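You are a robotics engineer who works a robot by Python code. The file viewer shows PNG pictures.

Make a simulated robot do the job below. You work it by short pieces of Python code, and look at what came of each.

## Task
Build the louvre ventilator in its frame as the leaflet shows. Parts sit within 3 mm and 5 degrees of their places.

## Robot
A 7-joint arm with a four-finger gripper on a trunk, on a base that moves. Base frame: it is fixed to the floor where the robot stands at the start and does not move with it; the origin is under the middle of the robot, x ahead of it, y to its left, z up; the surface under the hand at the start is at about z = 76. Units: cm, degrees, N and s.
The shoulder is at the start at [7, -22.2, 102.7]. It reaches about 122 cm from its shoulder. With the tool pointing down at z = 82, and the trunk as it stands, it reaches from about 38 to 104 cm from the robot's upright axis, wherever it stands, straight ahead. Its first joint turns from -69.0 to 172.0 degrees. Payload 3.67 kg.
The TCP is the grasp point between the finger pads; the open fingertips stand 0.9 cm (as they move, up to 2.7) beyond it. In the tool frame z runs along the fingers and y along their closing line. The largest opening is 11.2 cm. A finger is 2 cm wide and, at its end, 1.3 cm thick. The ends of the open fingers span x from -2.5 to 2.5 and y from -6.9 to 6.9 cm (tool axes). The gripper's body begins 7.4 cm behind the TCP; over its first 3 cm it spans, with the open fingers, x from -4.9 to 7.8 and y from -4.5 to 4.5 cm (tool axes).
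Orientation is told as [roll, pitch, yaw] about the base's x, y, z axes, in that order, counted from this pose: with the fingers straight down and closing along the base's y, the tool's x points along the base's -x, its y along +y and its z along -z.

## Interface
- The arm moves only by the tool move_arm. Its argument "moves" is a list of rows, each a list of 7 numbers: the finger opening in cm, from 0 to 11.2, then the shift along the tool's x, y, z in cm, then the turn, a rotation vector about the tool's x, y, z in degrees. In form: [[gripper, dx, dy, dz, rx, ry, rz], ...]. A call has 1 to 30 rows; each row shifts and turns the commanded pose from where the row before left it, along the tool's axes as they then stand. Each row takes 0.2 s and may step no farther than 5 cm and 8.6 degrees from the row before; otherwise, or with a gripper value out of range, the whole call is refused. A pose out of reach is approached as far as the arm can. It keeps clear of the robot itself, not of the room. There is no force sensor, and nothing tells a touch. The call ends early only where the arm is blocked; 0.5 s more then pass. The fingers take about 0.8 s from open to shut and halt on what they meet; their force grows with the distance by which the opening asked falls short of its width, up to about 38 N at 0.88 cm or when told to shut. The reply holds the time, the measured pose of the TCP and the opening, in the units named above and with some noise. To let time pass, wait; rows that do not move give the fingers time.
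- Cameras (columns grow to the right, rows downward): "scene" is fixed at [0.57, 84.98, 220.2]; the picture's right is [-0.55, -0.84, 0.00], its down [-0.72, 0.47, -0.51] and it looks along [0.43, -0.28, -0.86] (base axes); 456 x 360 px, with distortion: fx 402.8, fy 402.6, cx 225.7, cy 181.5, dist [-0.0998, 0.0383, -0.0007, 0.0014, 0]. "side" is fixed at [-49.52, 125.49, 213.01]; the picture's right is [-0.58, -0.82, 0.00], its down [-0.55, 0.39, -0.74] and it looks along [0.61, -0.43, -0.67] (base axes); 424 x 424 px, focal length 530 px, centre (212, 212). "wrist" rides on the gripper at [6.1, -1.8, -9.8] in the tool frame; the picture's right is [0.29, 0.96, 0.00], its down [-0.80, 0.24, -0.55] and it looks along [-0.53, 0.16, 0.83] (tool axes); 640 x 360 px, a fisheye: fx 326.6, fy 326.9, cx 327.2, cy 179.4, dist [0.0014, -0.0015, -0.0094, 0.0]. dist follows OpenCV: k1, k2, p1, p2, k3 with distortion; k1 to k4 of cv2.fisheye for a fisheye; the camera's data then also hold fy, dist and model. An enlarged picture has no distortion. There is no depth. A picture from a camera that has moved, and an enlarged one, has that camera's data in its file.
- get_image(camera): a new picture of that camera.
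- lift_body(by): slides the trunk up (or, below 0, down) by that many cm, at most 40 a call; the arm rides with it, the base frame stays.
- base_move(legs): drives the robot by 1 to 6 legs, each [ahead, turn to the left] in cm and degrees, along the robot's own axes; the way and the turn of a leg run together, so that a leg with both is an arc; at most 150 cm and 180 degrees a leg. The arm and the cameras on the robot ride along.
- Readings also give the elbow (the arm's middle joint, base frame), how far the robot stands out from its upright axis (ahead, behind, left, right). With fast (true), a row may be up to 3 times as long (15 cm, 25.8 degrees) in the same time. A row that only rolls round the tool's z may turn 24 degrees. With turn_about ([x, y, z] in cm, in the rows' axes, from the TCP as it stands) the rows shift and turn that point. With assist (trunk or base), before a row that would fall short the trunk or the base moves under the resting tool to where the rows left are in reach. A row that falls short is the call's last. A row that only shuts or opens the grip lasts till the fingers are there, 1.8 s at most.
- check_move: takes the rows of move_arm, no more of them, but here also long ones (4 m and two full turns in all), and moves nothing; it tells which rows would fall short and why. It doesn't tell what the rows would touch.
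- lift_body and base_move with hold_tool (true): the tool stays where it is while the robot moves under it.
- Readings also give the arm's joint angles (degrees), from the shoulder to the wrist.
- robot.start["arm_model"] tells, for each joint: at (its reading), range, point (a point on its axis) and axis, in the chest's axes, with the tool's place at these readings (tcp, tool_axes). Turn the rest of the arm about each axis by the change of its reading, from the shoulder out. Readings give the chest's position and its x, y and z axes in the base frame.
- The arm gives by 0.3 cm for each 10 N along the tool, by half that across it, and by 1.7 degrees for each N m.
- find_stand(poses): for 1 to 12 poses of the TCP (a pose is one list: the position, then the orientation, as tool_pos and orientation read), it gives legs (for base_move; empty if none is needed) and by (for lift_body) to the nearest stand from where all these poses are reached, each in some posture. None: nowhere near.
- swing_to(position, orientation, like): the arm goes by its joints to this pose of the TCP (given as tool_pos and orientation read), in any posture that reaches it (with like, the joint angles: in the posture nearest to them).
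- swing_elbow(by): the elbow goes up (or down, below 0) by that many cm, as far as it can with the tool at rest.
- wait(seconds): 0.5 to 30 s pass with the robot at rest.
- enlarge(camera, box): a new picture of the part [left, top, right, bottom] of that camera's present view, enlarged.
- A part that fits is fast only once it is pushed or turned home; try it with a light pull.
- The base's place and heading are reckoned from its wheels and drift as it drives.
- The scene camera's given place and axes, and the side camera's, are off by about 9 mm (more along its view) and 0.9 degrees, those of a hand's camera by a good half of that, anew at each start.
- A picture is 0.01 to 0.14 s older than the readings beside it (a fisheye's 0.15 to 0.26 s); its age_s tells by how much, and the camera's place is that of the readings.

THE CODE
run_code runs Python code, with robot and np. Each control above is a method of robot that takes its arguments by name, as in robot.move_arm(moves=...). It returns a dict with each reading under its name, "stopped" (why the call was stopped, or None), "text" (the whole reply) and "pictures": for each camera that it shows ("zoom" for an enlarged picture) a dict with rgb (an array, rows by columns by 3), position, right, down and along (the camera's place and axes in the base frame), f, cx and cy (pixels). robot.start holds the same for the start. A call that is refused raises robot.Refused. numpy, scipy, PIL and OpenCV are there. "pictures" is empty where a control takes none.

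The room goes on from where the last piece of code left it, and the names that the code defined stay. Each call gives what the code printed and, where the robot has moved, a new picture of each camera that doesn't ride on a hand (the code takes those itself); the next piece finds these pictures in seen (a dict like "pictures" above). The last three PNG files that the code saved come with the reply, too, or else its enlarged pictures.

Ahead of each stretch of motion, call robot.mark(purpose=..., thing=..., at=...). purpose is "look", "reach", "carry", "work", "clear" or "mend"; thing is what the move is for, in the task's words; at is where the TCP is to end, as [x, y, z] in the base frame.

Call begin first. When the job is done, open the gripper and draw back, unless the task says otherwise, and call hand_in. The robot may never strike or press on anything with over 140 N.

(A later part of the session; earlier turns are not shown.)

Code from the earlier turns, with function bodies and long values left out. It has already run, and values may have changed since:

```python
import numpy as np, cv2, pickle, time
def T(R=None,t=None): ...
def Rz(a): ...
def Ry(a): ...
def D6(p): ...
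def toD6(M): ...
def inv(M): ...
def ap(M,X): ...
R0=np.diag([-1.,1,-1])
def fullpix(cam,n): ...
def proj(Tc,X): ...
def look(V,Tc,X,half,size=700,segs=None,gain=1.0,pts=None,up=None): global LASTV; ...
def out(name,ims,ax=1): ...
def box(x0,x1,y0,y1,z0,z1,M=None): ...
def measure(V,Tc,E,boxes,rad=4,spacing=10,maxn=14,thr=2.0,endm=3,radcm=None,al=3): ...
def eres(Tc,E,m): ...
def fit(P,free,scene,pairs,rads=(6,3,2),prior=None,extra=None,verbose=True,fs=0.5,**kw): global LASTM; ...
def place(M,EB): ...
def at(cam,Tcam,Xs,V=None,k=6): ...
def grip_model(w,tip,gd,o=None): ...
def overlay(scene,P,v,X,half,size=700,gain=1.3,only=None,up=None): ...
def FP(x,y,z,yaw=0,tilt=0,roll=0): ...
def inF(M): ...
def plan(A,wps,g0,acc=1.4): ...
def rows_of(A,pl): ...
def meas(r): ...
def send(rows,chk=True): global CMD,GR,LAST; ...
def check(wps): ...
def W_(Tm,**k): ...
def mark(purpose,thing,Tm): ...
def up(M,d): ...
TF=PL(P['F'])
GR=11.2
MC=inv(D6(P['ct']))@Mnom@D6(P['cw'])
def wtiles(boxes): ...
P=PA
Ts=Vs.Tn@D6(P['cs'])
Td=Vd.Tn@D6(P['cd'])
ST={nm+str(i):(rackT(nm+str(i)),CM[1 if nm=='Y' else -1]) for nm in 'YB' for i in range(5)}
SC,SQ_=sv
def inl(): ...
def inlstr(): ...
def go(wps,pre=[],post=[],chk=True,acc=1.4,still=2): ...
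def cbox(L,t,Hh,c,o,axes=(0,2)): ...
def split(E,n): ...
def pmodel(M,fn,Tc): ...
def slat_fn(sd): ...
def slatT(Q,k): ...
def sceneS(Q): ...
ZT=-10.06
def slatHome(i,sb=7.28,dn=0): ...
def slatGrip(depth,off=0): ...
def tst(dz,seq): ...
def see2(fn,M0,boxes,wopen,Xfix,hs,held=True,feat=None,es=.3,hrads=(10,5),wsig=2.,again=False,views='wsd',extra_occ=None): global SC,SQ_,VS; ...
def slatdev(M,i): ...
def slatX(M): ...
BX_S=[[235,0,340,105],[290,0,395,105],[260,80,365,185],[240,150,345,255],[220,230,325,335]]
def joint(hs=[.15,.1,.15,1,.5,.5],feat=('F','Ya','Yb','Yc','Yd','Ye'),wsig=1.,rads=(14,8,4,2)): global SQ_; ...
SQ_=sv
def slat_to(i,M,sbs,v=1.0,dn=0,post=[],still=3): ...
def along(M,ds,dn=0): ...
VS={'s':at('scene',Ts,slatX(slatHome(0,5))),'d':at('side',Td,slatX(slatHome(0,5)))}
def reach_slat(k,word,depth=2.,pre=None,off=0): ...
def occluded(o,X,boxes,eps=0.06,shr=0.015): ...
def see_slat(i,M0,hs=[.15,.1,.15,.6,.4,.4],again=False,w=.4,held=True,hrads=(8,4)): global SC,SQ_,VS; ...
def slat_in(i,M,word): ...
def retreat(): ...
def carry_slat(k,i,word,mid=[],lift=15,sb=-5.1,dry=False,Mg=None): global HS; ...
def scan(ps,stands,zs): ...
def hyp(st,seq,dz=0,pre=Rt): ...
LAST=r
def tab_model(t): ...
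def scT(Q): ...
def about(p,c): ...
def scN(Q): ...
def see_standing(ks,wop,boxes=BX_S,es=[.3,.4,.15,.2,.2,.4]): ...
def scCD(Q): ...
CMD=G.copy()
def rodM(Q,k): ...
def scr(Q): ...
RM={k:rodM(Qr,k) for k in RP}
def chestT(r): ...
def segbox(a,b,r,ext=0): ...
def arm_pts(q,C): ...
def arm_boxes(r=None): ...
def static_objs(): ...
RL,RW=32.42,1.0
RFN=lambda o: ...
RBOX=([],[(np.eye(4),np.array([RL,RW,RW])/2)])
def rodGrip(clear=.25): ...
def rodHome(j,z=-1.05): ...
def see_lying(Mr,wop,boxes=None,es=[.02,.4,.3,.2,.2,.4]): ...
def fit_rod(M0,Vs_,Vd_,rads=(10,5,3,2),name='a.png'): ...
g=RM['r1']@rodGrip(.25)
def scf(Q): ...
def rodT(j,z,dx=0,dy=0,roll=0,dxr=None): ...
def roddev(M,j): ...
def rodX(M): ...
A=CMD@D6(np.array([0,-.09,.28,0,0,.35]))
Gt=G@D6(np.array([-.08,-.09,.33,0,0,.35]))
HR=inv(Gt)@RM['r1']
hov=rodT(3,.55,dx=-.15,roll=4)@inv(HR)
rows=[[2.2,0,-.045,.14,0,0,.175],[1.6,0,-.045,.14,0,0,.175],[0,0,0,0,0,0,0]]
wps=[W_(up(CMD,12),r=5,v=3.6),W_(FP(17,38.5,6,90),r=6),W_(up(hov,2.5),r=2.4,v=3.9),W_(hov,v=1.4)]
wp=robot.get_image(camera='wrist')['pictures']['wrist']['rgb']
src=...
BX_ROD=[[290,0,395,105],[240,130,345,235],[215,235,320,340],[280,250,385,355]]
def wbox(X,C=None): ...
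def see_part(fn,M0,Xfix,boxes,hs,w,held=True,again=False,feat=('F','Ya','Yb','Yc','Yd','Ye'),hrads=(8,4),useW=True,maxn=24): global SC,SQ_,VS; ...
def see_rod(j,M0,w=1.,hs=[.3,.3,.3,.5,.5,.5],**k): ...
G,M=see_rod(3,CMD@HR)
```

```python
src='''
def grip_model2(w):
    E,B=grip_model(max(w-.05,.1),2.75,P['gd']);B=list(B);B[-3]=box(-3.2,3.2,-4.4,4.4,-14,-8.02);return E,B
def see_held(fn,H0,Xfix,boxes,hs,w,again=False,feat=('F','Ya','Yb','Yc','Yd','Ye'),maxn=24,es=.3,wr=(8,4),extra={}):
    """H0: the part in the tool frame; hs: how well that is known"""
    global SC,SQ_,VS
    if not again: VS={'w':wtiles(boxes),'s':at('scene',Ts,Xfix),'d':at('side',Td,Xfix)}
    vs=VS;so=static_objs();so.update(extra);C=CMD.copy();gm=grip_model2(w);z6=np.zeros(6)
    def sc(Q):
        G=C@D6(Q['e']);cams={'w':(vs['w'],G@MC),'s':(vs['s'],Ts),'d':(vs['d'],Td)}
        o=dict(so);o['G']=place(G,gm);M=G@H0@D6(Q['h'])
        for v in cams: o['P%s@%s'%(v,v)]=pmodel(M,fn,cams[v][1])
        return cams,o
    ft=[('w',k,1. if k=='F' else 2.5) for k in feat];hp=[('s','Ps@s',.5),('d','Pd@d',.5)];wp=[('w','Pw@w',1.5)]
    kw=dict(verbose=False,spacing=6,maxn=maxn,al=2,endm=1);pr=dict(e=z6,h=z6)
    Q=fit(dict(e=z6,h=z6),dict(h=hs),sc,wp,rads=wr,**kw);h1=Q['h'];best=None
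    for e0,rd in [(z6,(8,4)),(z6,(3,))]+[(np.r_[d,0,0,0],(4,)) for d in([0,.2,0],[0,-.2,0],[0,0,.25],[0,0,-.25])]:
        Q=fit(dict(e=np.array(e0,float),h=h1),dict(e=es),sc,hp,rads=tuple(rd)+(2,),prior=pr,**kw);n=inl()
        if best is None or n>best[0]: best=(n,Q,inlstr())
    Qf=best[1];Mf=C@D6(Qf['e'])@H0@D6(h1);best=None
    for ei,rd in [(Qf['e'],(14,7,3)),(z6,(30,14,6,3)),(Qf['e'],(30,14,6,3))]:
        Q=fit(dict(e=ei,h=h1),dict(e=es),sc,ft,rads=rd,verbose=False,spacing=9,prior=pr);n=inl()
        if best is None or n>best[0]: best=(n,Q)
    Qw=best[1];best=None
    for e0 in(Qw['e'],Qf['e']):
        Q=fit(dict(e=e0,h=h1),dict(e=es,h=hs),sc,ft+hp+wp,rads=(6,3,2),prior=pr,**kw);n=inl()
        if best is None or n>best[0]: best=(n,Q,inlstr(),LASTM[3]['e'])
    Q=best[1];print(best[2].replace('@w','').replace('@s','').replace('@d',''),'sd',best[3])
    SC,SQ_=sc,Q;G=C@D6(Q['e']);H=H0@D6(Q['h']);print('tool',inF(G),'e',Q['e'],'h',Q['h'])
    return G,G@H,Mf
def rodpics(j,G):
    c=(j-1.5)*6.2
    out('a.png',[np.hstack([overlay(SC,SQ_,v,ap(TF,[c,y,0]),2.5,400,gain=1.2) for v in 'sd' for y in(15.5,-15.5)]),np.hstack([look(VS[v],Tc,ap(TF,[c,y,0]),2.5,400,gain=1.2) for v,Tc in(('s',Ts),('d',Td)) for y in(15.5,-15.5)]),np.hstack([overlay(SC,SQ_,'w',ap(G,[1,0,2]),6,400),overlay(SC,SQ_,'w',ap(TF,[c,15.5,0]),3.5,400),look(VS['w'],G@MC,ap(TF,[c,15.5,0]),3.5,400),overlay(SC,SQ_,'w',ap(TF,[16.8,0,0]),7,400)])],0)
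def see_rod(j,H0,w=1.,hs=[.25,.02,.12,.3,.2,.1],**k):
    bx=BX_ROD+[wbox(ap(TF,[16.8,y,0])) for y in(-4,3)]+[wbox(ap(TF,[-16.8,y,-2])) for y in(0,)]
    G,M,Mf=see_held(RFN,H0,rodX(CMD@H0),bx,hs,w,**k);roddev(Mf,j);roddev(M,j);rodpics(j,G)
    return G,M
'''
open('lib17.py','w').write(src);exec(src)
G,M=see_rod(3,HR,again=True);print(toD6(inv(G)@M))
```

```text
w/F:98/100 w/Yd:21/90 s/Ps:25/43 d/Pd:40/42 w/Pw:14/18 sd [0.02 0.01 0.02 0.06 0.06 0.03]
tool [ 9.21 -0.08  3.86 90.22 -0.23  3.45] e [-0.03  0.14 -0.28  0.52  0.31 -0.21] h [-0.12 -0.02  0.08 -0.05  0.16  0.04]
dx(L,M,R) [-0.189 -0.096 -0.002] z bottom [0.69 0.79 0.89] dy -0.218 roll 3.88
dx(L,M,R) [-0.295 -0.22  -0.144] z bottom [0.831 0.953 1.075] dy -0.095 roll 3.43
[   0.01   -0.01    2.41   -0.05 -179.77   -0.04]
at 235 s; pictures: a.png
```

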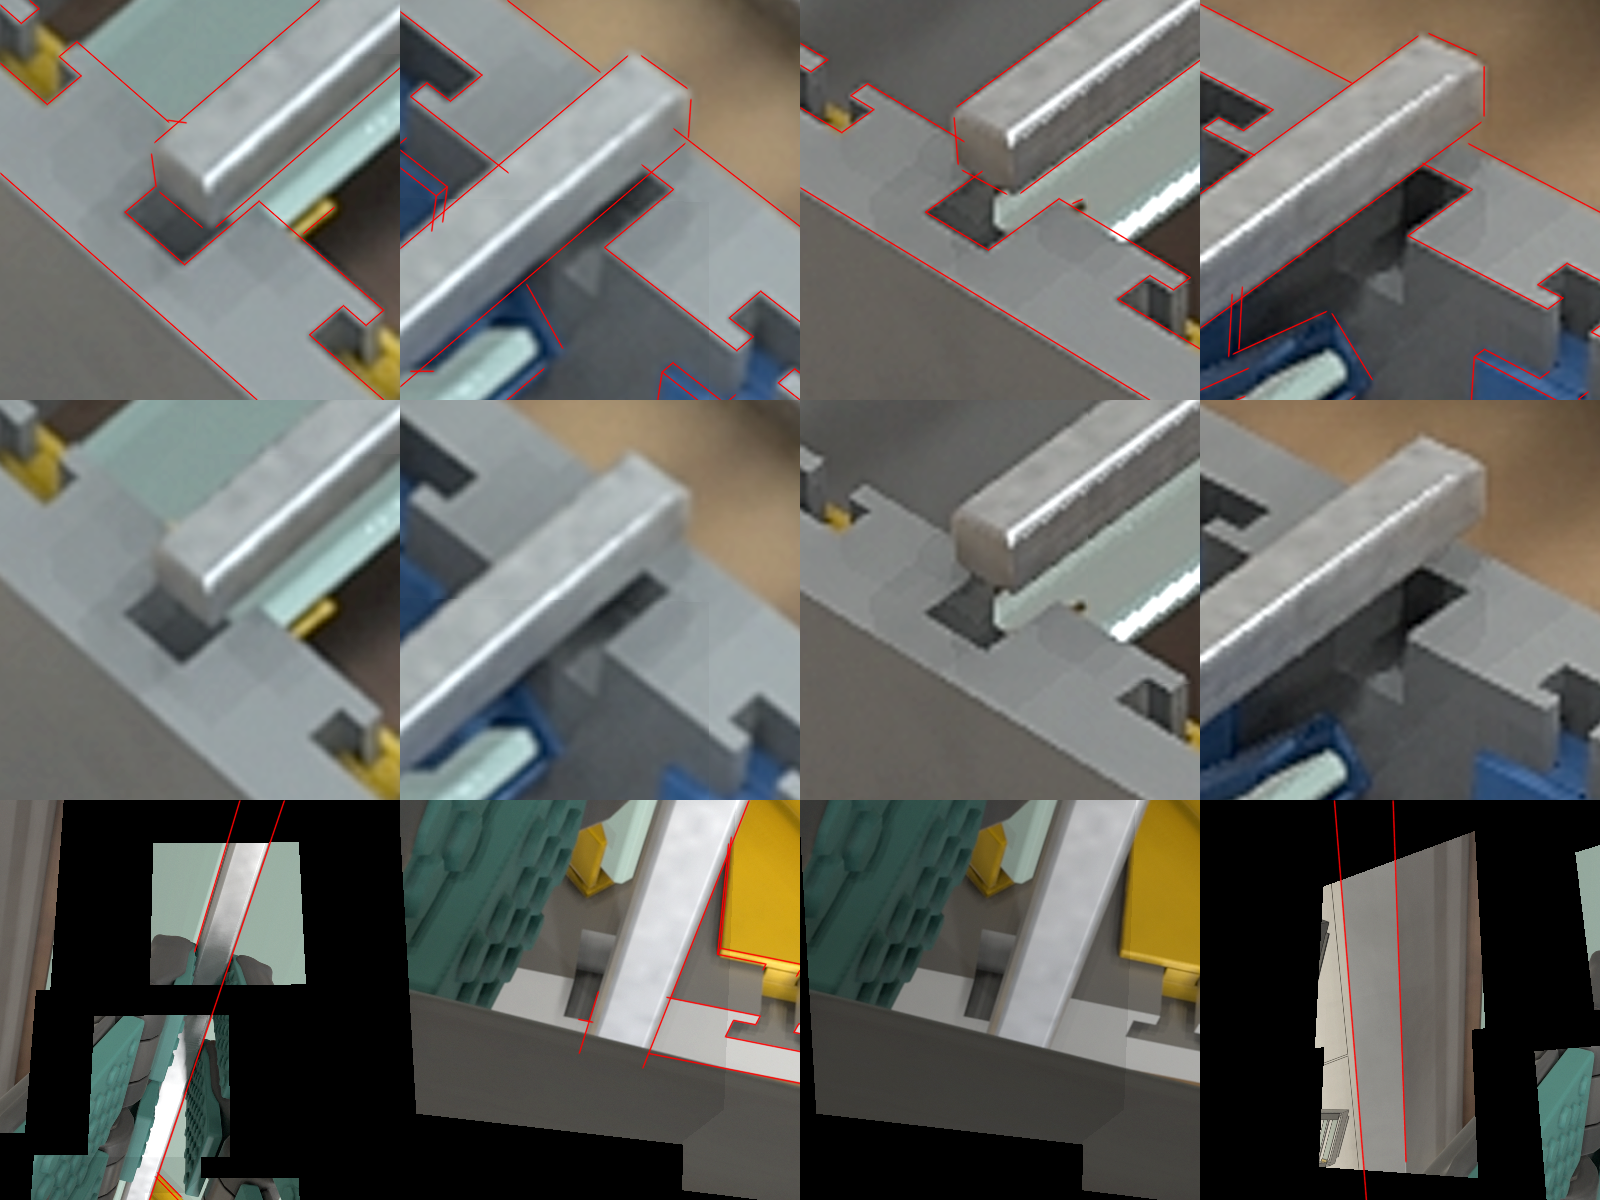

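```python
def resid(v,name,rad=2):
    cams,o=SC(SQ_);V,Tc=cams[v];E=np.asarray(o[name][0]);bx=[b for k,ob in o.items() if ('@' not in k or v in k.split('@')[1].split(',')) for b in ob[1]]
    m=measure(V,Tc,E,bx,rad,spacing=5,maxn=60,al=2,endm=1);r=eres(Tc,E,m)
    cen=ap(inv(Tc),E.reshape(-1,3).mean(0));cen=cen[:2]/cen[2]
    for i in np.unique(m[0]):
        k=m[0]==i;Ec=ap(inv(Tc),E[i]);l=np.cross(*Ec);sg=-np.sign(l[:2]@cen+l[2]);ppc=m[2][k].mean()/np.linalg.norm(Ec.mean(0))
        print(v,i,np.round(ap(inv(TF),E[i].mean(0)),2),'n',k.sum(),'out cm',np.round(sg*r[k]/ppc,2)[::max(1,k.sum()//14)])
resid('s','Ps@s',3);resid('d','Pd@d',3);resid('w','Pw@w',6)
out('a.png',[overlay(SC,SQ_,'s',ap(M,[x,0,0]),4,530,gain=1.2) for x in(12,4,-12)])
```

```text
s 0 [ 9.61 -0.09  1.86] n 46 out cm [-0.01 -0.    0.03  0.03  0.03 -0.05 -0.05  0.14  0.04 -0.07 -0.08 -0.06 -0.07 -0.09 -0.08 -0.03]
s 1 [ 8.56 -0.1   1.04] n 48 out cm [-0.08 -0.09  0.12 -0.09 -0.09 -0.08 -0.09 -0.08 -0.07 -0.07 -0.06 -0.06 -0.06 -0.06 -0.05 -0.05]
s 2 [  9.19 -16.3    2.02] n 1 out cm [-0.03]
s 3 [ 8.98 16.11  0.89] n 1 out cm [-0.08]
s 4 [  8.66 -16.25   1.61] n 1 out cm [0.01]
s 5 [ 9.44 16.12  1.3 ] n 1 out cm [0.01]
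d 0 [ 9.61 -0.09  1.86] n 49 out cm [-0.03 -0.03 -0.02 -0.02 -0.02 -0.01 -0.01  0.11 -0.03 -0.03 -0.02 -0.03 -0.03 -0.03 -0.03 -0.03 -0.02]
d 1 [ 8.56 -0.1   1.04] n 49 out cm [-0.09 -0.03 -0.02 -0.03 -0.02 -0.03 -0.01  0.07 -0.   -0.01 -0.01 -0.01 -0.01 -0.01 -0.01 -0.02 -0.02]
d 2 [  9.19 -16.24   2.08] n 1 out cm [-0.06]
d 3 [ 8.98 16.11  0.89] n 1 out cm [-0.04]
d 4 [  8.66 -16.25   1.61] n 1 out cm [0.02]
d 5 [ 9.44 16.12  1.3 ] n 1 out cm [0.02]
w 0 [ 9.55 -0.1   0.98] n 9 out cm [-0.02 -0.02 -0.02 -0.02 -0.02 -0.02 -0.   -0.   -0.01]
w 1 [ 8.61 -0.09  1.92] n 34 out cm [ 0.01  0.    0.    0.    0.   -0.01 -0.   -0.   -0.    0.    0.    0.    0.   -0.   -0.    0.    0.  ]
at 235 s; pictures: a.png
```

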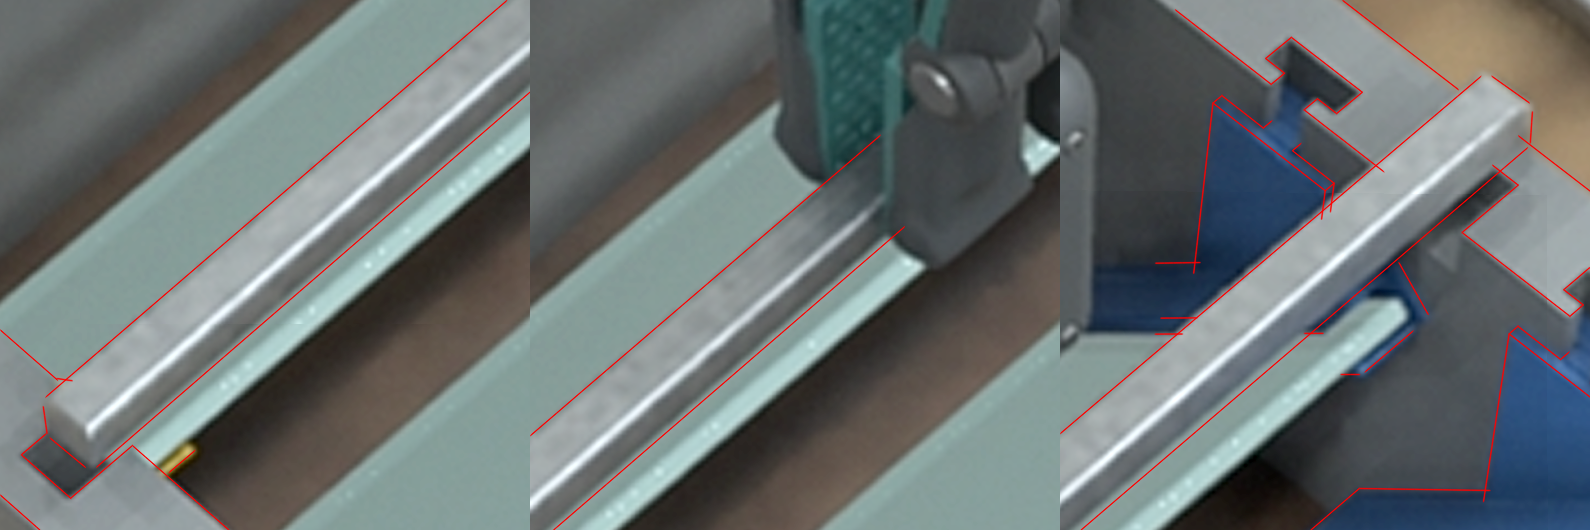

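```python
RL=32.44
RFN=lambda o:cbox(RL,RW,RW,.105,o,axes=(0,1,2))
G,M=see_rod(3,HR,again=True);print(toD6(inv(G)@M))
resid('s','Ps@s',2);resid('d','Pd@d',2);resid('w','Pw@w',6)
```

```text
w/F:98/101 w/Yd:21/90 s/Ps:38/42 d/Pd:40/42 w/Pw:15/18 sd [0.02 0.01 0.02 0.06 0.06 0.03]
tool [ 9.21 -0.08  3.85 90.22 -0.23  3.46] e [-0.04  0.13 -0.28  0.52  0.3  -0.22] h [-0.11 -0.01  0.09 -0.06  0.2   0.03]
dx(L,M,R) [-0.234 -0.132 -0.03 ] z bottom [0.735 0.837 0.938] dy -0.188 roll 3.85
dx(L,M,R) [-0.299 -0.224 -0.149] z bottom [0.829 0.962 1.096] dy -0.086 roll 3.42
[  -0.     -0.01    2.4    -0.03 -179.72   -0.06]
s 0 [ 9.6  -0.08  1.83] n 46 out cm [ 0.01  0.01  0.05  0.05  0.05 -0.04 -0.03  0.02  0.07 -0.05 -0.06 -0.03 -0.04 -0.06 -0.06 -0.01]
s 1 [ 8.55 -0.09  1.1 ] n 49 out cm [-0.02 -0.07 -0.07 -0.06 -0.06 -0.07 -0.06 -0.06 -0.05 -0.05 -0.04 -0.04 -0.04 -0.04 -0.03 -0.03 -0.03]
s 2 [  9.18 -16.3    2.  ] n 1 out cm [-0.01]
s 3 [ 8.97 16.13  0.93] n 1 out cm [-0.08]
s 4 [  8.65 -16.2    1.63] n 1 out cm [0.03]
s 5 [ 9.39 16.14  1.3 ] n 1 out cm [0.03]
d 0 [ 9.6  -0.08  1.83] n 49 out cm [-0.   -0.01  0.01  0.01  0.01  0.01  0.01  0.14  0.    0.    0.01  0.    0.    0.    0.01  0.01  0.01]
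d 1 [ 8.55 -0.09  1.1 ] n 49 out cm [-0.04  0.01  0.02  0.01  0.02  0.01  0.03  0.1   0.03  0.02  0.02  0.02  0.02  0.02  0.02  0.01  0.01]
d 2 [  9.18 -16.2    2.1 ] n 1 out cm [-0.05]
d 3 [ 8.97 16.13  0.93] n 1 out cm [-0.03]
d 4 [  8.65 -16.2    1.63] n 1 out cm [0.04]
d 5 [ 9.39 16.14  1.3 ] n 1 out cm [0.04]
w 0 [ 9.55 -0.09  1.04] n 9 out cm [-0.01 -0.01 -0.01 -0.01 -0.01 -0.01  0.    0.   -0.  ]
w 1 [ 8.6  -0.08  1.89] n 35 out cm [ 0.    0.    0.    0.   -0.   -0.01  0.   -0.   -0.   -0.    0.    0.    0.    0.    0.    0.    0.    0.  ]
at 235 s; pictures: a.png
```

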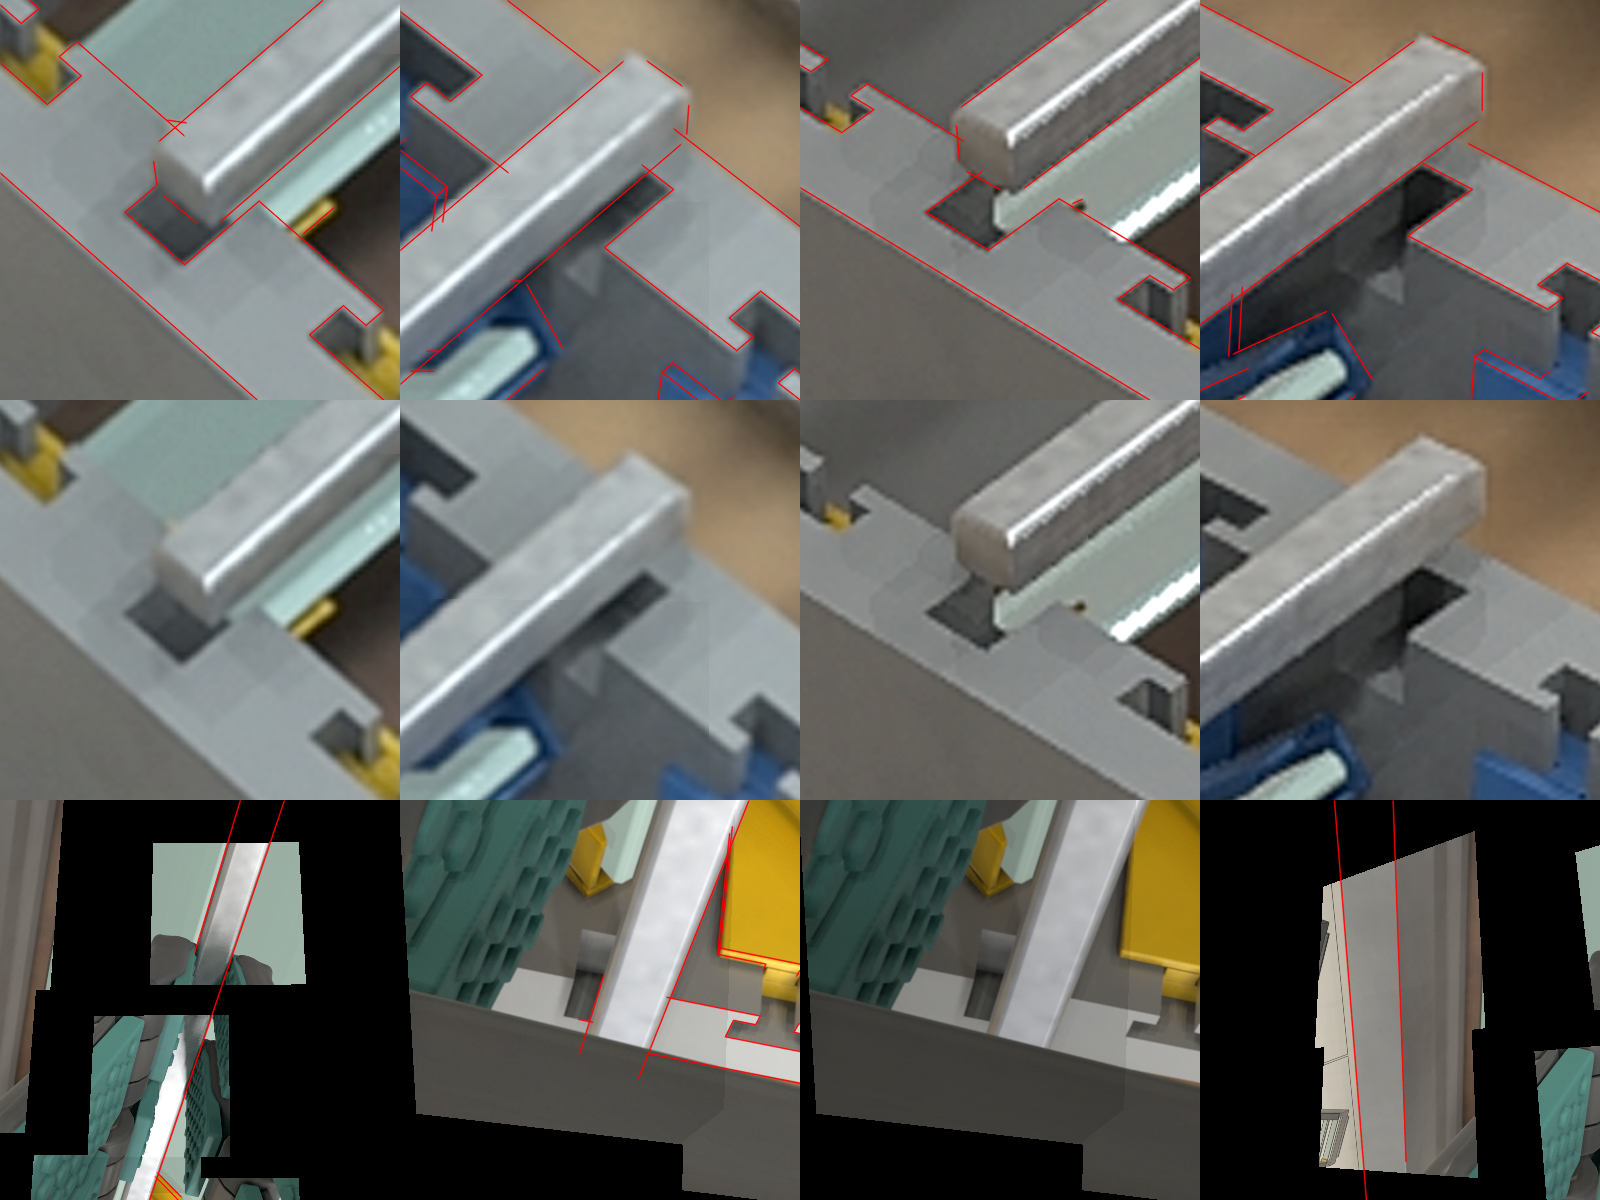

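```python
src='''
def rod_seq(j,M,seq,post=[],still=3):
    K=inv(M)@CMD
    if (inv(TF)@M)[1,0]<0: K=T(Rz(180))@K
    pl=[(rodT(j,*s)@K,GR) for s in seq]
    send(rows_of(CMD,pl)+[[g,0,0,0,0,0,0] for g in post]+[[post[-1] if post else GR,0,0,0,0,0,0]]*still);return K
'''
open('lib18.py','w').write(src);exec(src)
HR=inv(G)@M
mark('work','first rod',rodHome(3)@inv(HR))
K=rod_seq(3,M,[(.62,-.13,.01,3.7),(.2,-.11,.01,3.7),(-.08,-.11,.01,3.7),(-.22,-.02,.01,3.7),(-.35,.08,.01,3.5)])
G,M=see_rod(3,HR,hs=[.05,.02,.05,.3,.3,.1])
```

```text
t 236.7 stop None F [ 9.54  0.02  2.46 89.91  0.71  4.2 ] cmd [ 9.63 -0.04  2.28 89.76  0.58  4.06] g 0.99 q [151  62 -32 101 -54 -32 -67] chest 133.41
w/F:67/109 w/Yd:22/102 s/Ps:41/41 d/Pd:40/40 w/Pw:15/17 sd [0.02 0.01 0.01 0.06 0.06 0.04]
tool [ 9.47  0.13  2.5  89.95  0.49  4.12] e [-0.17  0.17 -0.2  -0.06  0.09 -0.19] h [ 0.01  0.01 -0.04 -0.03 -0.15 -0.03]
dx(L,M,R) [-0.009 -0.015 -0.021] z bottom [-0.281 -0.405 -0.529] dy 0.184 roll 3.97
dx(L,M,R) [ 0.025  0.002 -0.021] z bottom [-0.332 -0.43  -0.529] dy 0.165 roll 4.05
at 237 s; pictures: scene, side, a.png
```

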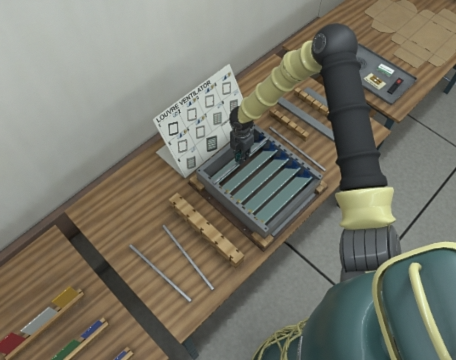

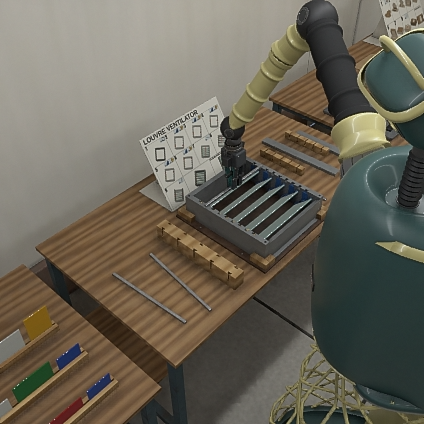

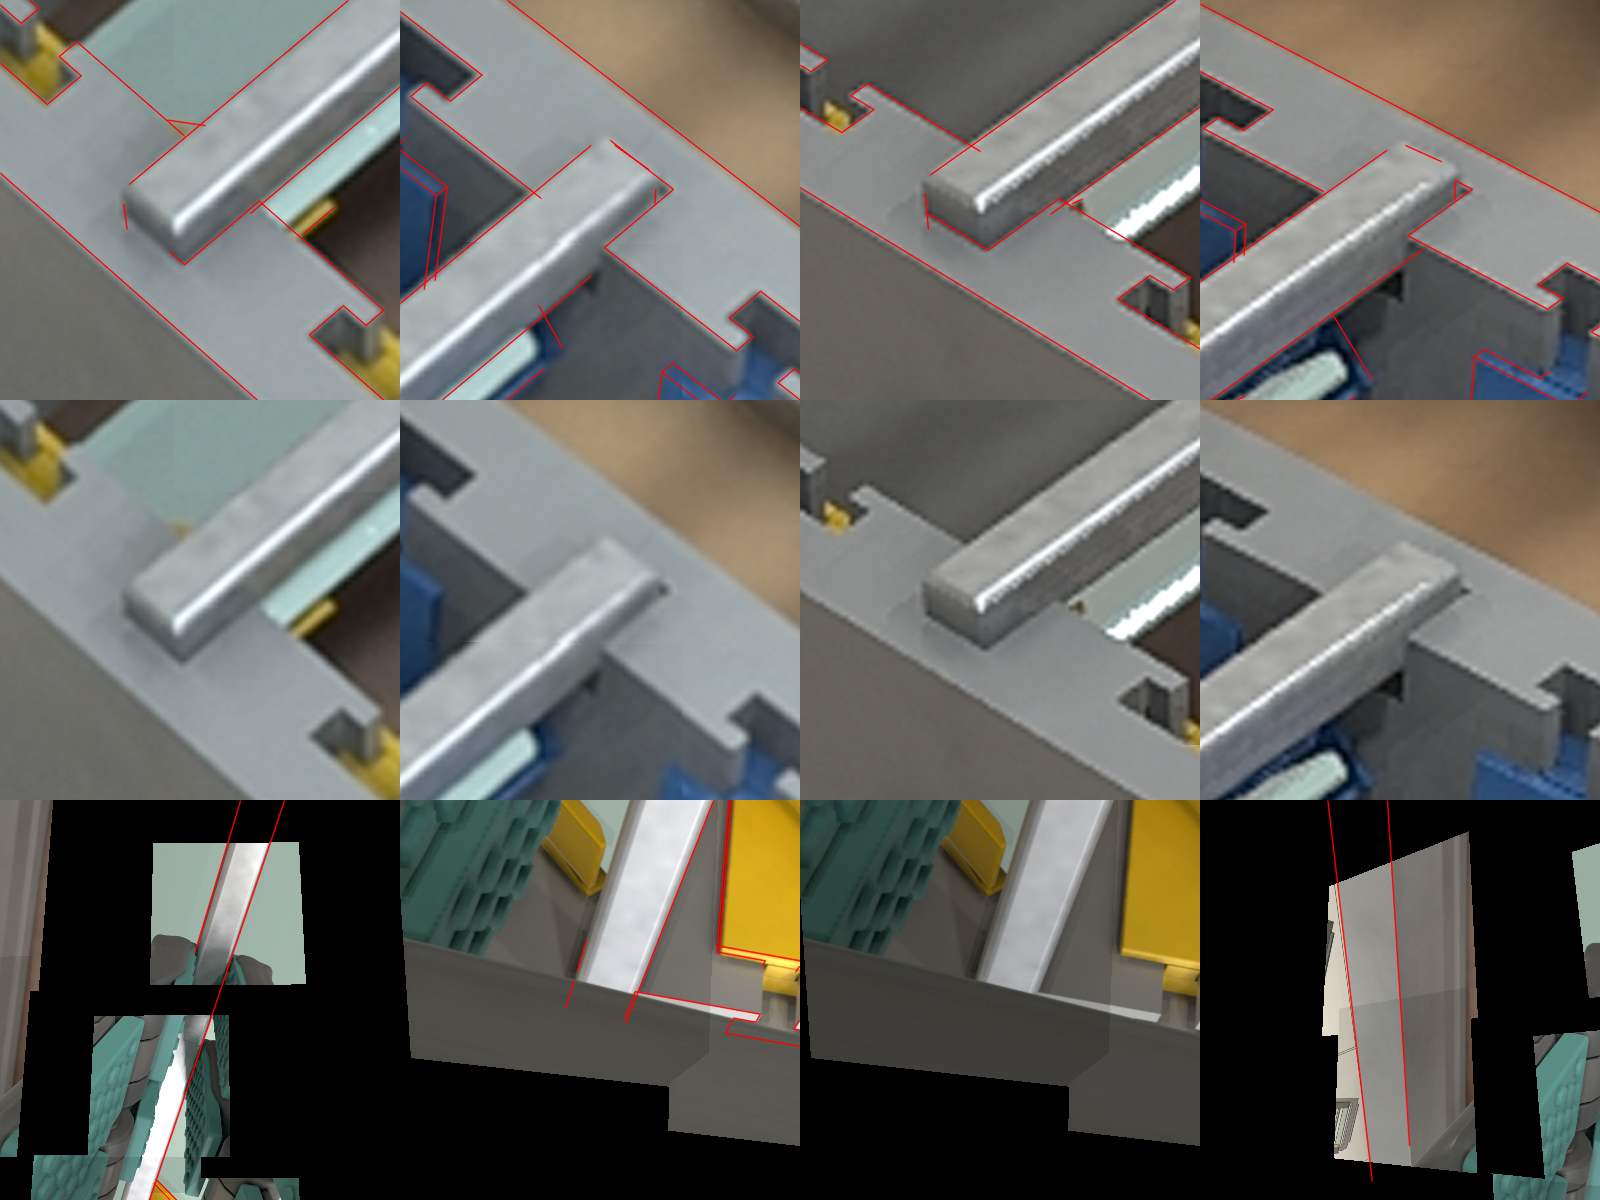

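```python
K=rod_seq(3,M,[(-.62,-.02,.1,2.5),(-.87,-.03,.05,.8),(-1.1,-.03,.05,0)],post=[2.2],still=2)
G,M,Mf=see_part(RFN,rodHome(3),rodX(rodHome(3)),BX_ROD,[.1,.03,.3,.5,.5,.1],2.2,useW=False);roddev(M,3);rodpics(3,G)
```

```text
t 239.2 stop None F [ 9.41 -0.11  1.95 89.86  0.2  -0.2 ] cmd [ 9.44 -0.14  1.63 89.82  0.22  0.01] g 2.18 q [150  59 -34 105 -57 -23 -62] chest 133.52
fixed s/Ps:28/32 d/Pd:35/35 h [-0.03 -0.06 -0.01 -0.18  0.05 -0.04]
tool [ 9.44 -0.14  1.63 89.82  0.22  0.01] e [0. 0. 0. 0. 0. 0.] h [-0.03 -0.06 -0.01 -0.18  0.05 -0.04]
dx(L,M,R) [0.069 0.058 0.048] z bottom [-1.074 -1.061 -1.048] dy -0.026 roll -0.18
at 239 s; pictures: scene, side, a.png
```

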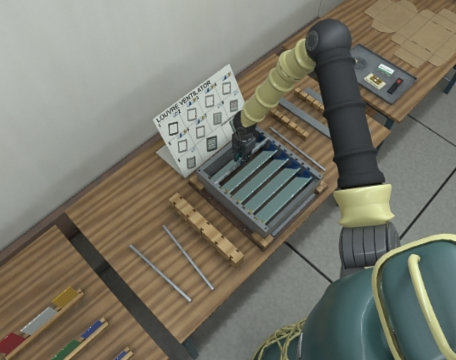

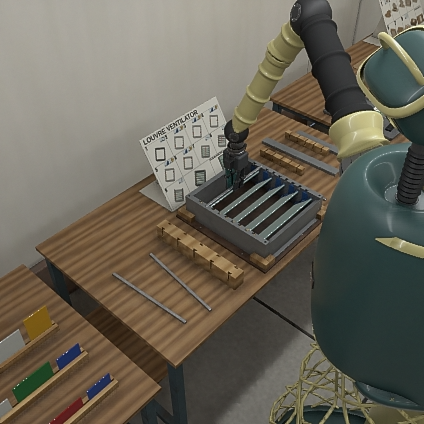

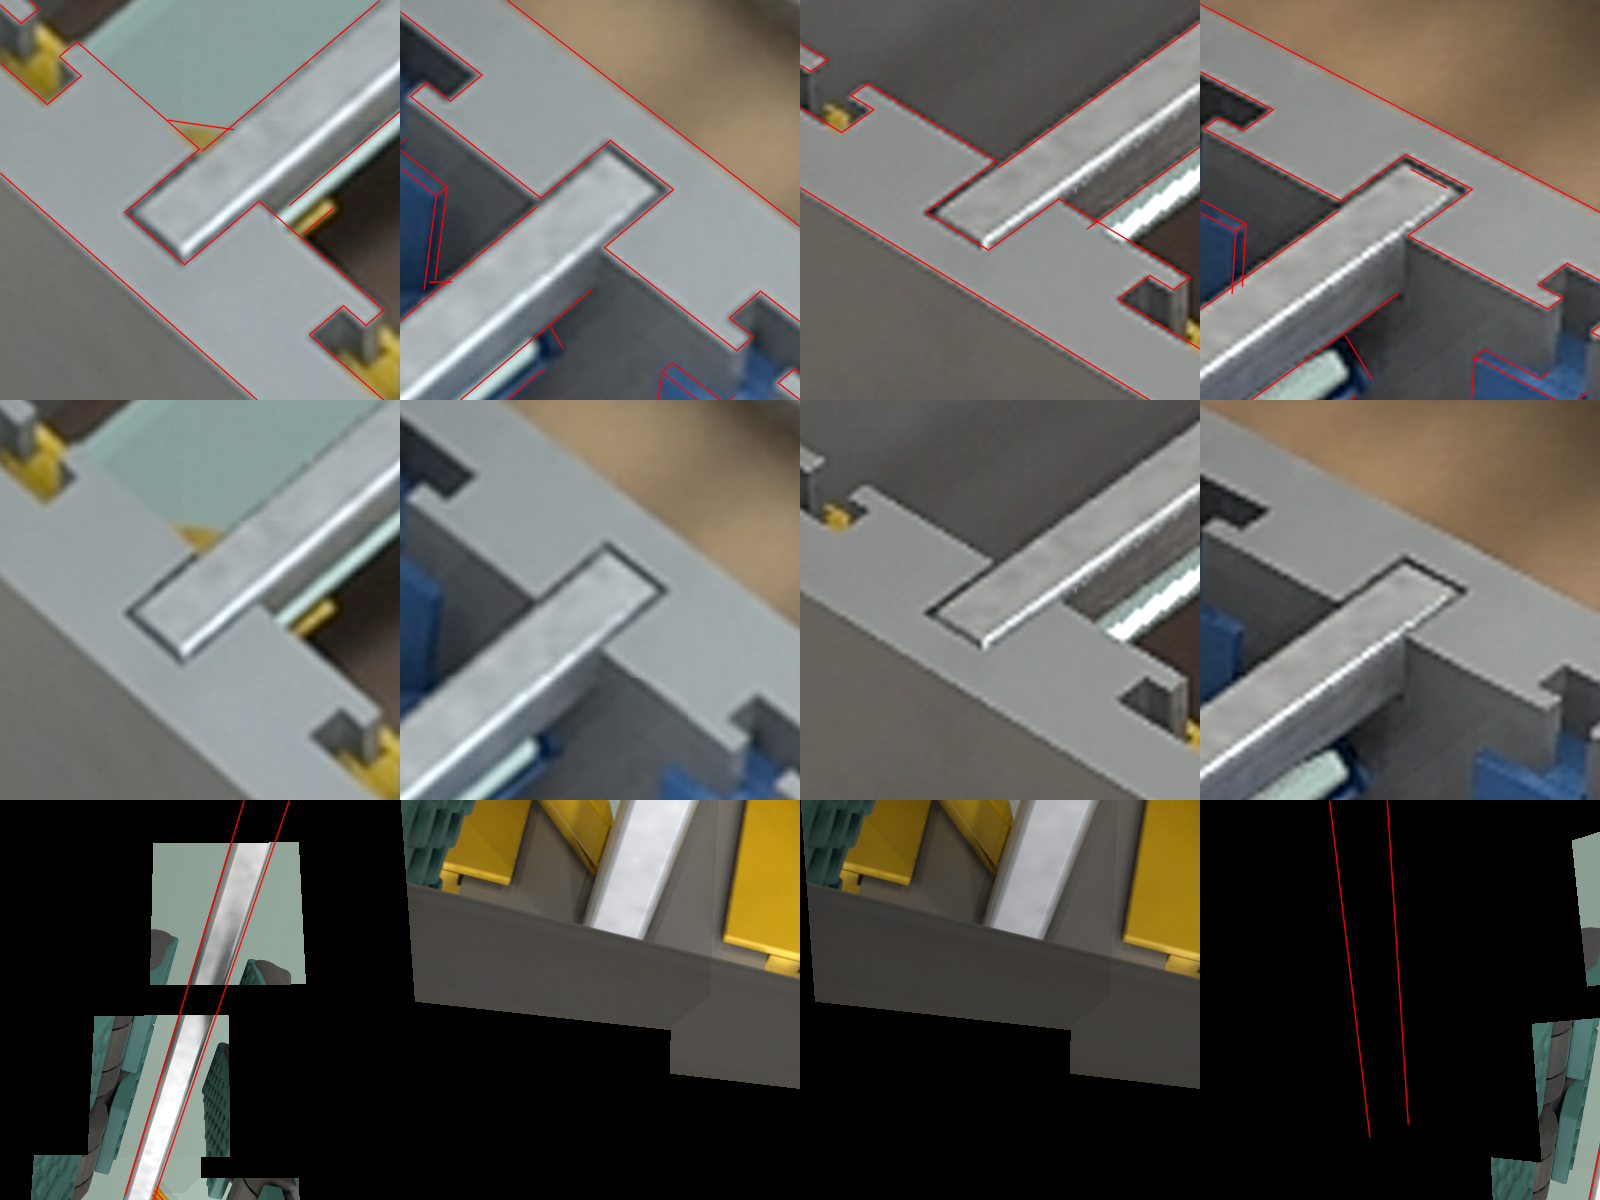

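```python
ST['rod3']=(M,RBOX)
def refresh_rod(k):
    X=rodX(RM[k]);RM[k]=fit_rod(RM[k],at('scene',Ts,X),at('side',Td,X),rads=(5,3,2))
refresh_rod('r2');refresh_rod('r3')
for fl in(0,180):
    g=RM['r2']@T(Rz(fl))@rodGrip(.25);y0=inF(g)[3];ym=(90+y0)/2
    H0=inv(rodGrip(.25));hov=rodT(2,.55,dx=-.15,roll=4)@inv(H0)
    print(inF(g),check([W_(up(CMD,4.5)),W_(FP(3,21,6,ym)),W_(up(g,9)),W_(g),W_(up(g,12.5)),W_(FP(0,21,6,ym)),W_(up(hov,2.5)),W_(hov)]))
```

```text
s/Rs@s:24/43 d/Rd@d:42/44 [-2.25 41.94 -9.56  0.    0.   -6.66]
s/Rs@s:22/43 d/Rd@d:38/44 [ 0.4  53.56 -9.56  0.    0.    3.87]
[-2.25 41.94 -7.11 -6.66  0.    0.  ] every row is in reach
[ -2.25  41.94  -7.11 173.34   0.     0.  ] every row is in reach
at 239 s; pictures: scene, side, a.png
```

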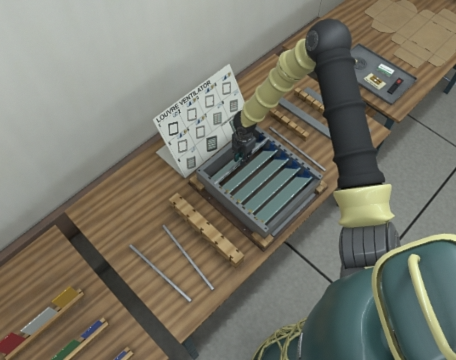

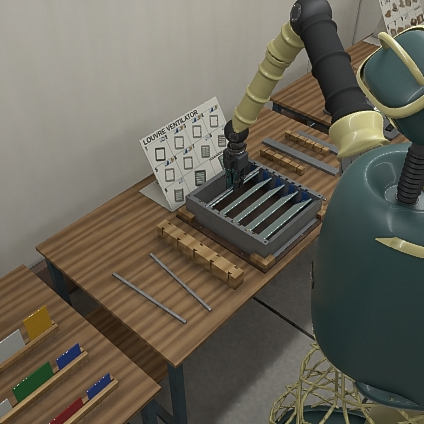

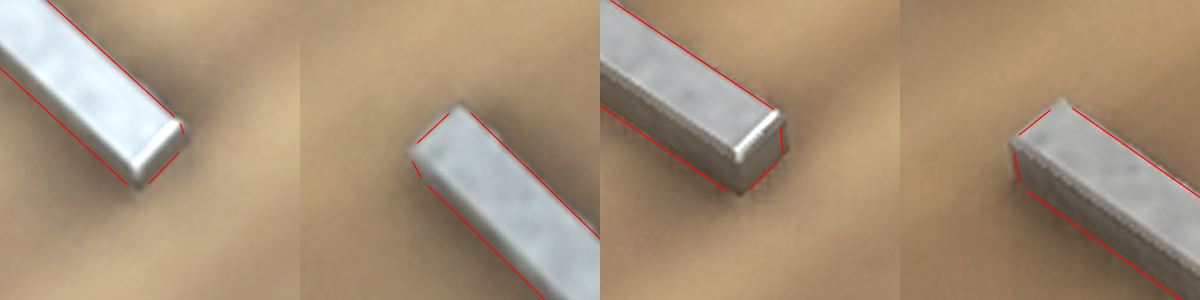

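```python
src='''
def reach_rod(k,word,prev,flip,via):
    if flip: RM[k]=RM[k]@T(Rz(180))
    g=RM[k]@rodGrip(.3);mark('clear',prev,up(CMD,4.5));mark('reach',word,g)
    go([W_(up(CMD,4.6),r=3.2,v=3.2)]+via+[W_(up(g,5.),r=3.5,v=4.2,g=3.),W_(g,v=1.7)],still=2)
    G=see_lying(RM[k],3.);print(toD6(inv(g)@G));return G,g
'''
open('lib19.py','w').write(src);exec(src)
CMD=CMD@D6(np.array([-.08,.13,-.25,0,0,-.2]))
g=RM['r2']@T(Rz(180))@rodGrip(.3)
via=[W_(FP(-.5,35,4.5,165),r=6,g=3.)]
for B,gg in plan(CMD,[W_(up(CMD,4.6),r=3.2,v=3.2)]+via+[W_(up(g,5.),r=3.5,v=4.2,g=3.),W_(g,v=1.7)],GR): print(inF(B),round(gg,1))
G,g=reach_rod('r2','second rod','first rod',True,via)
```

```text
[ 9.31 -0.06  2.63 90.02  0.22  0.01] 2.2
[ 9.26  0.13  4.73 90.43  0.22  0.01] 2.2
[ 8.64  2.36  6.33 95.2   0.2   0.02] 2.3
[  7.73   5.61   6.16 102.14   0.18   0.03] 2.3
[  6.67   9.39   5.95 110.24   0.16   0.04] 2.4
[  5.61  13.18   5.73 118.33   0.14   0.04] 2.5
[  4.55  16.96   5.52 126.43   0.11   0.04] 2.6
[  3.49  20.75   5.31 134.52   0.09   0.04] 2.7
[  2.43  24.53   5.09 142.62   0.06   0.03] 2.8
[  1.37  28.32   4.88 150.71   0.04   0.02] 2.8
[  0.32  32.07   4.59 158.67   0.02   0.01] 2.9
[ -0.7   35.84   3.21 165.48   0.     0.  ] 3.0
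[ -1.37  38.44   1.25 169.14   0.     0.  ] 3.0
[ -1.73  39.87  -0.13 170.85   0.     0.  ] 3.0
[ -1.98  40.87  -1.47 172.06   0.     0.  ] 3.0
[ -2.15  41.56  -3.   172.88   0.     0.  ] 3.0
[ -2.24  41.89  -4.65 173.29   0.     0.  ] 3.0
[ -2.25  41.94  -6.32 173.34   0.     0.  ] 3.0
[ -2.25  41.94  -7.06 173.34   0.     0.  ] 3.0
t 244.2 stop None F [ -1.94  41.89  -7.19 173.36   0.2   -0.02] cmd [ -2.25  41.94  -7.06 173.34   0.     0.  ] g 2.95 q [112  24   5 112 -99 -13 -60] chest 133.61
w/R:49/60 e [ 0.   -0.42 -1.77  0.12  0.18 -0.16] sd [0.02 0.02 0.04 0.2  0.18 0.03]
[ -2.2   42.35  -5.29 173.5    0.1   -0.19]
[ 0.   -0.42 -1.77  0.12  0.18 -0.16]
at 244 s; pictures: scene, side, a.png
```

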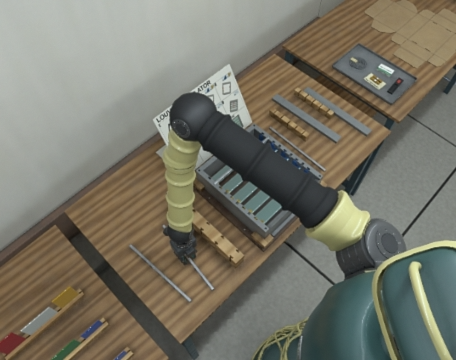

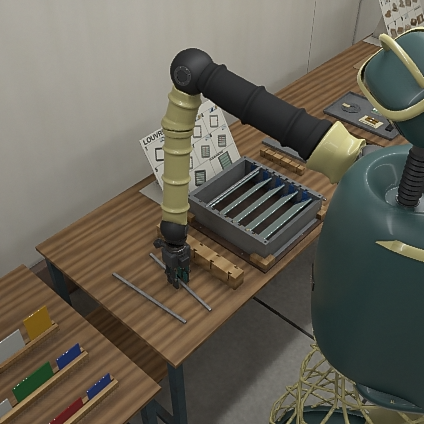

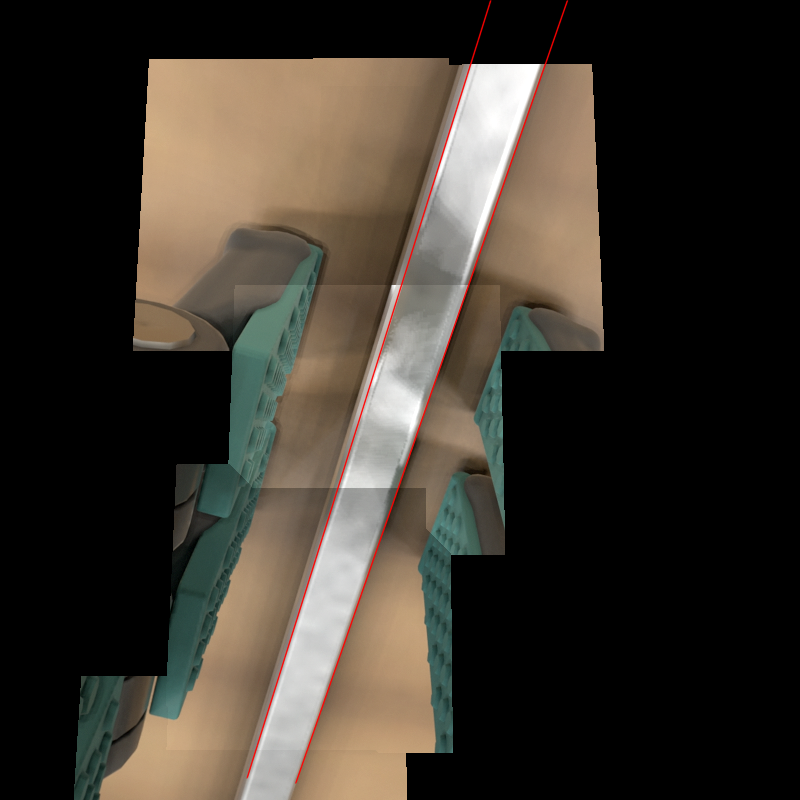

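```python
src='''
def see_lying(Mr,wop,boxes=None,fn=None,es=[.001,.4,.001,.01,.01,.4]):
    V=wtiles(boxes or BX_S);C=CMD.copy();gm=grip_model(wop-.1,2.75,P['gd']);e0=toD6(inv(C)@meas(LAST))*[1,0,1,0,0,0];fn=fn or RFN
    def sc(Q):
        G=C@D6(Q['e']);return {'w':(V,G@MC)},{'G':place(G,gm),'R':pmodel(Mr,fn,G@MC)}
    best=None
    for y0 in(0,-.15,.15,-.3,.3,-.45,.45):
        Q=fit(dict(e=e0+[0,y0,0,0,0,0.]),dict(e=es),sc,[('w','R',2)],rads=(14,8,4),verbose=False,spacing=7,maxn=60,prior=dict(e=e0))
        n=int(np.sum(np.abs(LASTM[2][0])<2.))
        if best is None or n>best[0]: best=(n,Q,inlstr(),LASTM[3]['e'])
    Q=best[1];print(best[0],best[2],'e',Q['e'],'sd',best[3]);G=C@D6(Q['e']);print(inF(G))
    out('a.png',[overlay(sc,Q,'w',ap(C,[0,0,2]),7,600)]);return G
'''
open('lib20.py','w').write(src);exec(src)
G=see_lying(RM['r2'],3.);print(toD6(inv(g)@G))
```

```text
51 w/R:9/51 e [ 0.31 -0.11  0.13  0.   -0.   -0.07] sd [0.   0.   0.   0.01 0.01 0.03]
[ -1.92  42.01  -7.19 173.41   0.     0.  ]
[ 0.31 -0.11  0.13  0.   -0.   -0.07]
at 244 s; pictures: a.png
```

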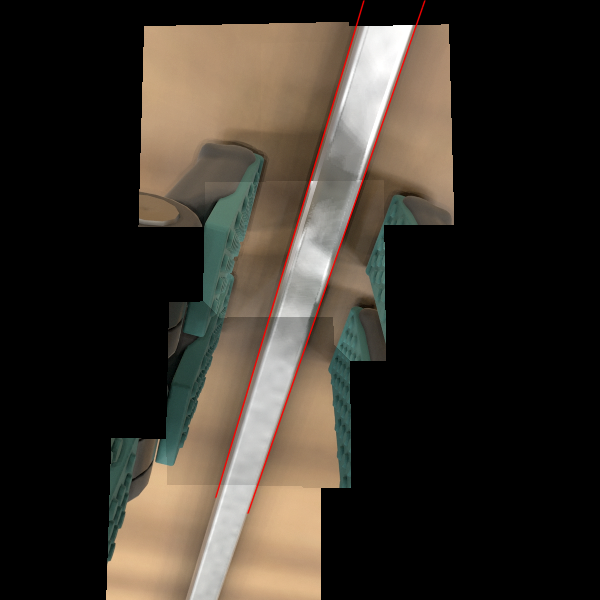

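```python
src='''
def hmap(X,m=1.):
    x,y=X[:,0],X[:,1];h=np.full(len(X),ZT)
    def put(x0,x1,y0,y1,z):
        k=(x>x0-m)&(x<x1+m)&(y>y0-m)&(y<y1+m);h[k]=np.maximum(h[k],z if np.isscalar(z) else z[k])
    put(-24,22,-22,22,-6);put(-18.8,18.8,-17,17,0);put(-18.5,18.5,27.8,32.2,-4.1);put(-1,23,-35.5,-32,-6.4);put(-1,23,-52.5,-49,-6.4)
    put(24,50,-22.5,20,np.minimum(ZT+(x+m-24)*2.06,18));return h
def clearance(wps,H,pts,A=None,show=False):
    lo=[]
    for B,g in plan(CMD if A is None else A,wps,0):
        X=ap(inv(TF)@B@H,pts);h=hmap(X);k=h>ZT+.01;c=(X[k,2]-h[k]).min() if k.any() else 99;lo.append(c)
        if show: print(inF(B),round(c,2))
    return np.array(lo)
RPTS=np.array([[x,0,-.5] for x in np.linspace(-16.2,16.2,34)])
def carry_rod(k,j,word,G,via,lift=12.5,dry=False):
    global HR
    d=toD6(inv(G)@RM[k]);HR=T(R0,[d[0],0,d[2]])
    hov=rodT(j,.6,dx=-.13,roll=3.7)@inv(HR)
    wps=[W_(up(CMD,lift),r=4.5,v=3.6)]+via+[W_(up(hov,2.4),r=2.3,v=4.1),W_(hov,v=1.4)]
    c=clearance(wps,HR,RPTS,show=dry);print('clear',np.round(c,1));assert c.min()>.5
    if dry: print(check(wps));return
    mark('carry',word,hov);go(wps,pre=[0],still=3)
    return see_rod(j,HR)
'''
open('lib21.py','w').write(src);exec(src)
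G,M=carry_rod('r2',2,'second rod',G,[])
```

```text
clear [99.  99.  99.  99.  99.   6.6  6.7  6.8  2.6  2.6  2.6  2.7  2.8  2.9  2.9  3.   2.5  1.3  0.6]
t 249.6 stop None F [ 3.36 -0.45  3.49 90.07  0.1   3.5 ] cmd [ 3.12 -0.31  3.49 90.    0.    3.7 ] g 0.99 q [154  56 -40 111 -56 -23 -64] chest 133.48
w/F:113/125 w/Yc:33/102 s/Ps:33/39 d/Pd:42/43 w/Pw:15/19 sd [0.02 0.01 0.01 0.05 0.04 0.04]
tool [ 3.27 -0.25  3.43 90.01  0.15  3.31] e [-0.06 -0.15  0.05  0.39 -0.15 -0.01] h [-0.08 -0.01 -0.15  0.04  0.16  0.01]
dx(L,M,R) [0.047 0.039 0.032] z bottom [0.379 0.401 0.423] dy -0.017 roll 3.73
dx(L,M,R) [0.024 0.029 0.035] z bottom [0.412 0.415 0.419] dy -0.007 roll 3.34
at 250 s; pictures: scene, side, a.png
```

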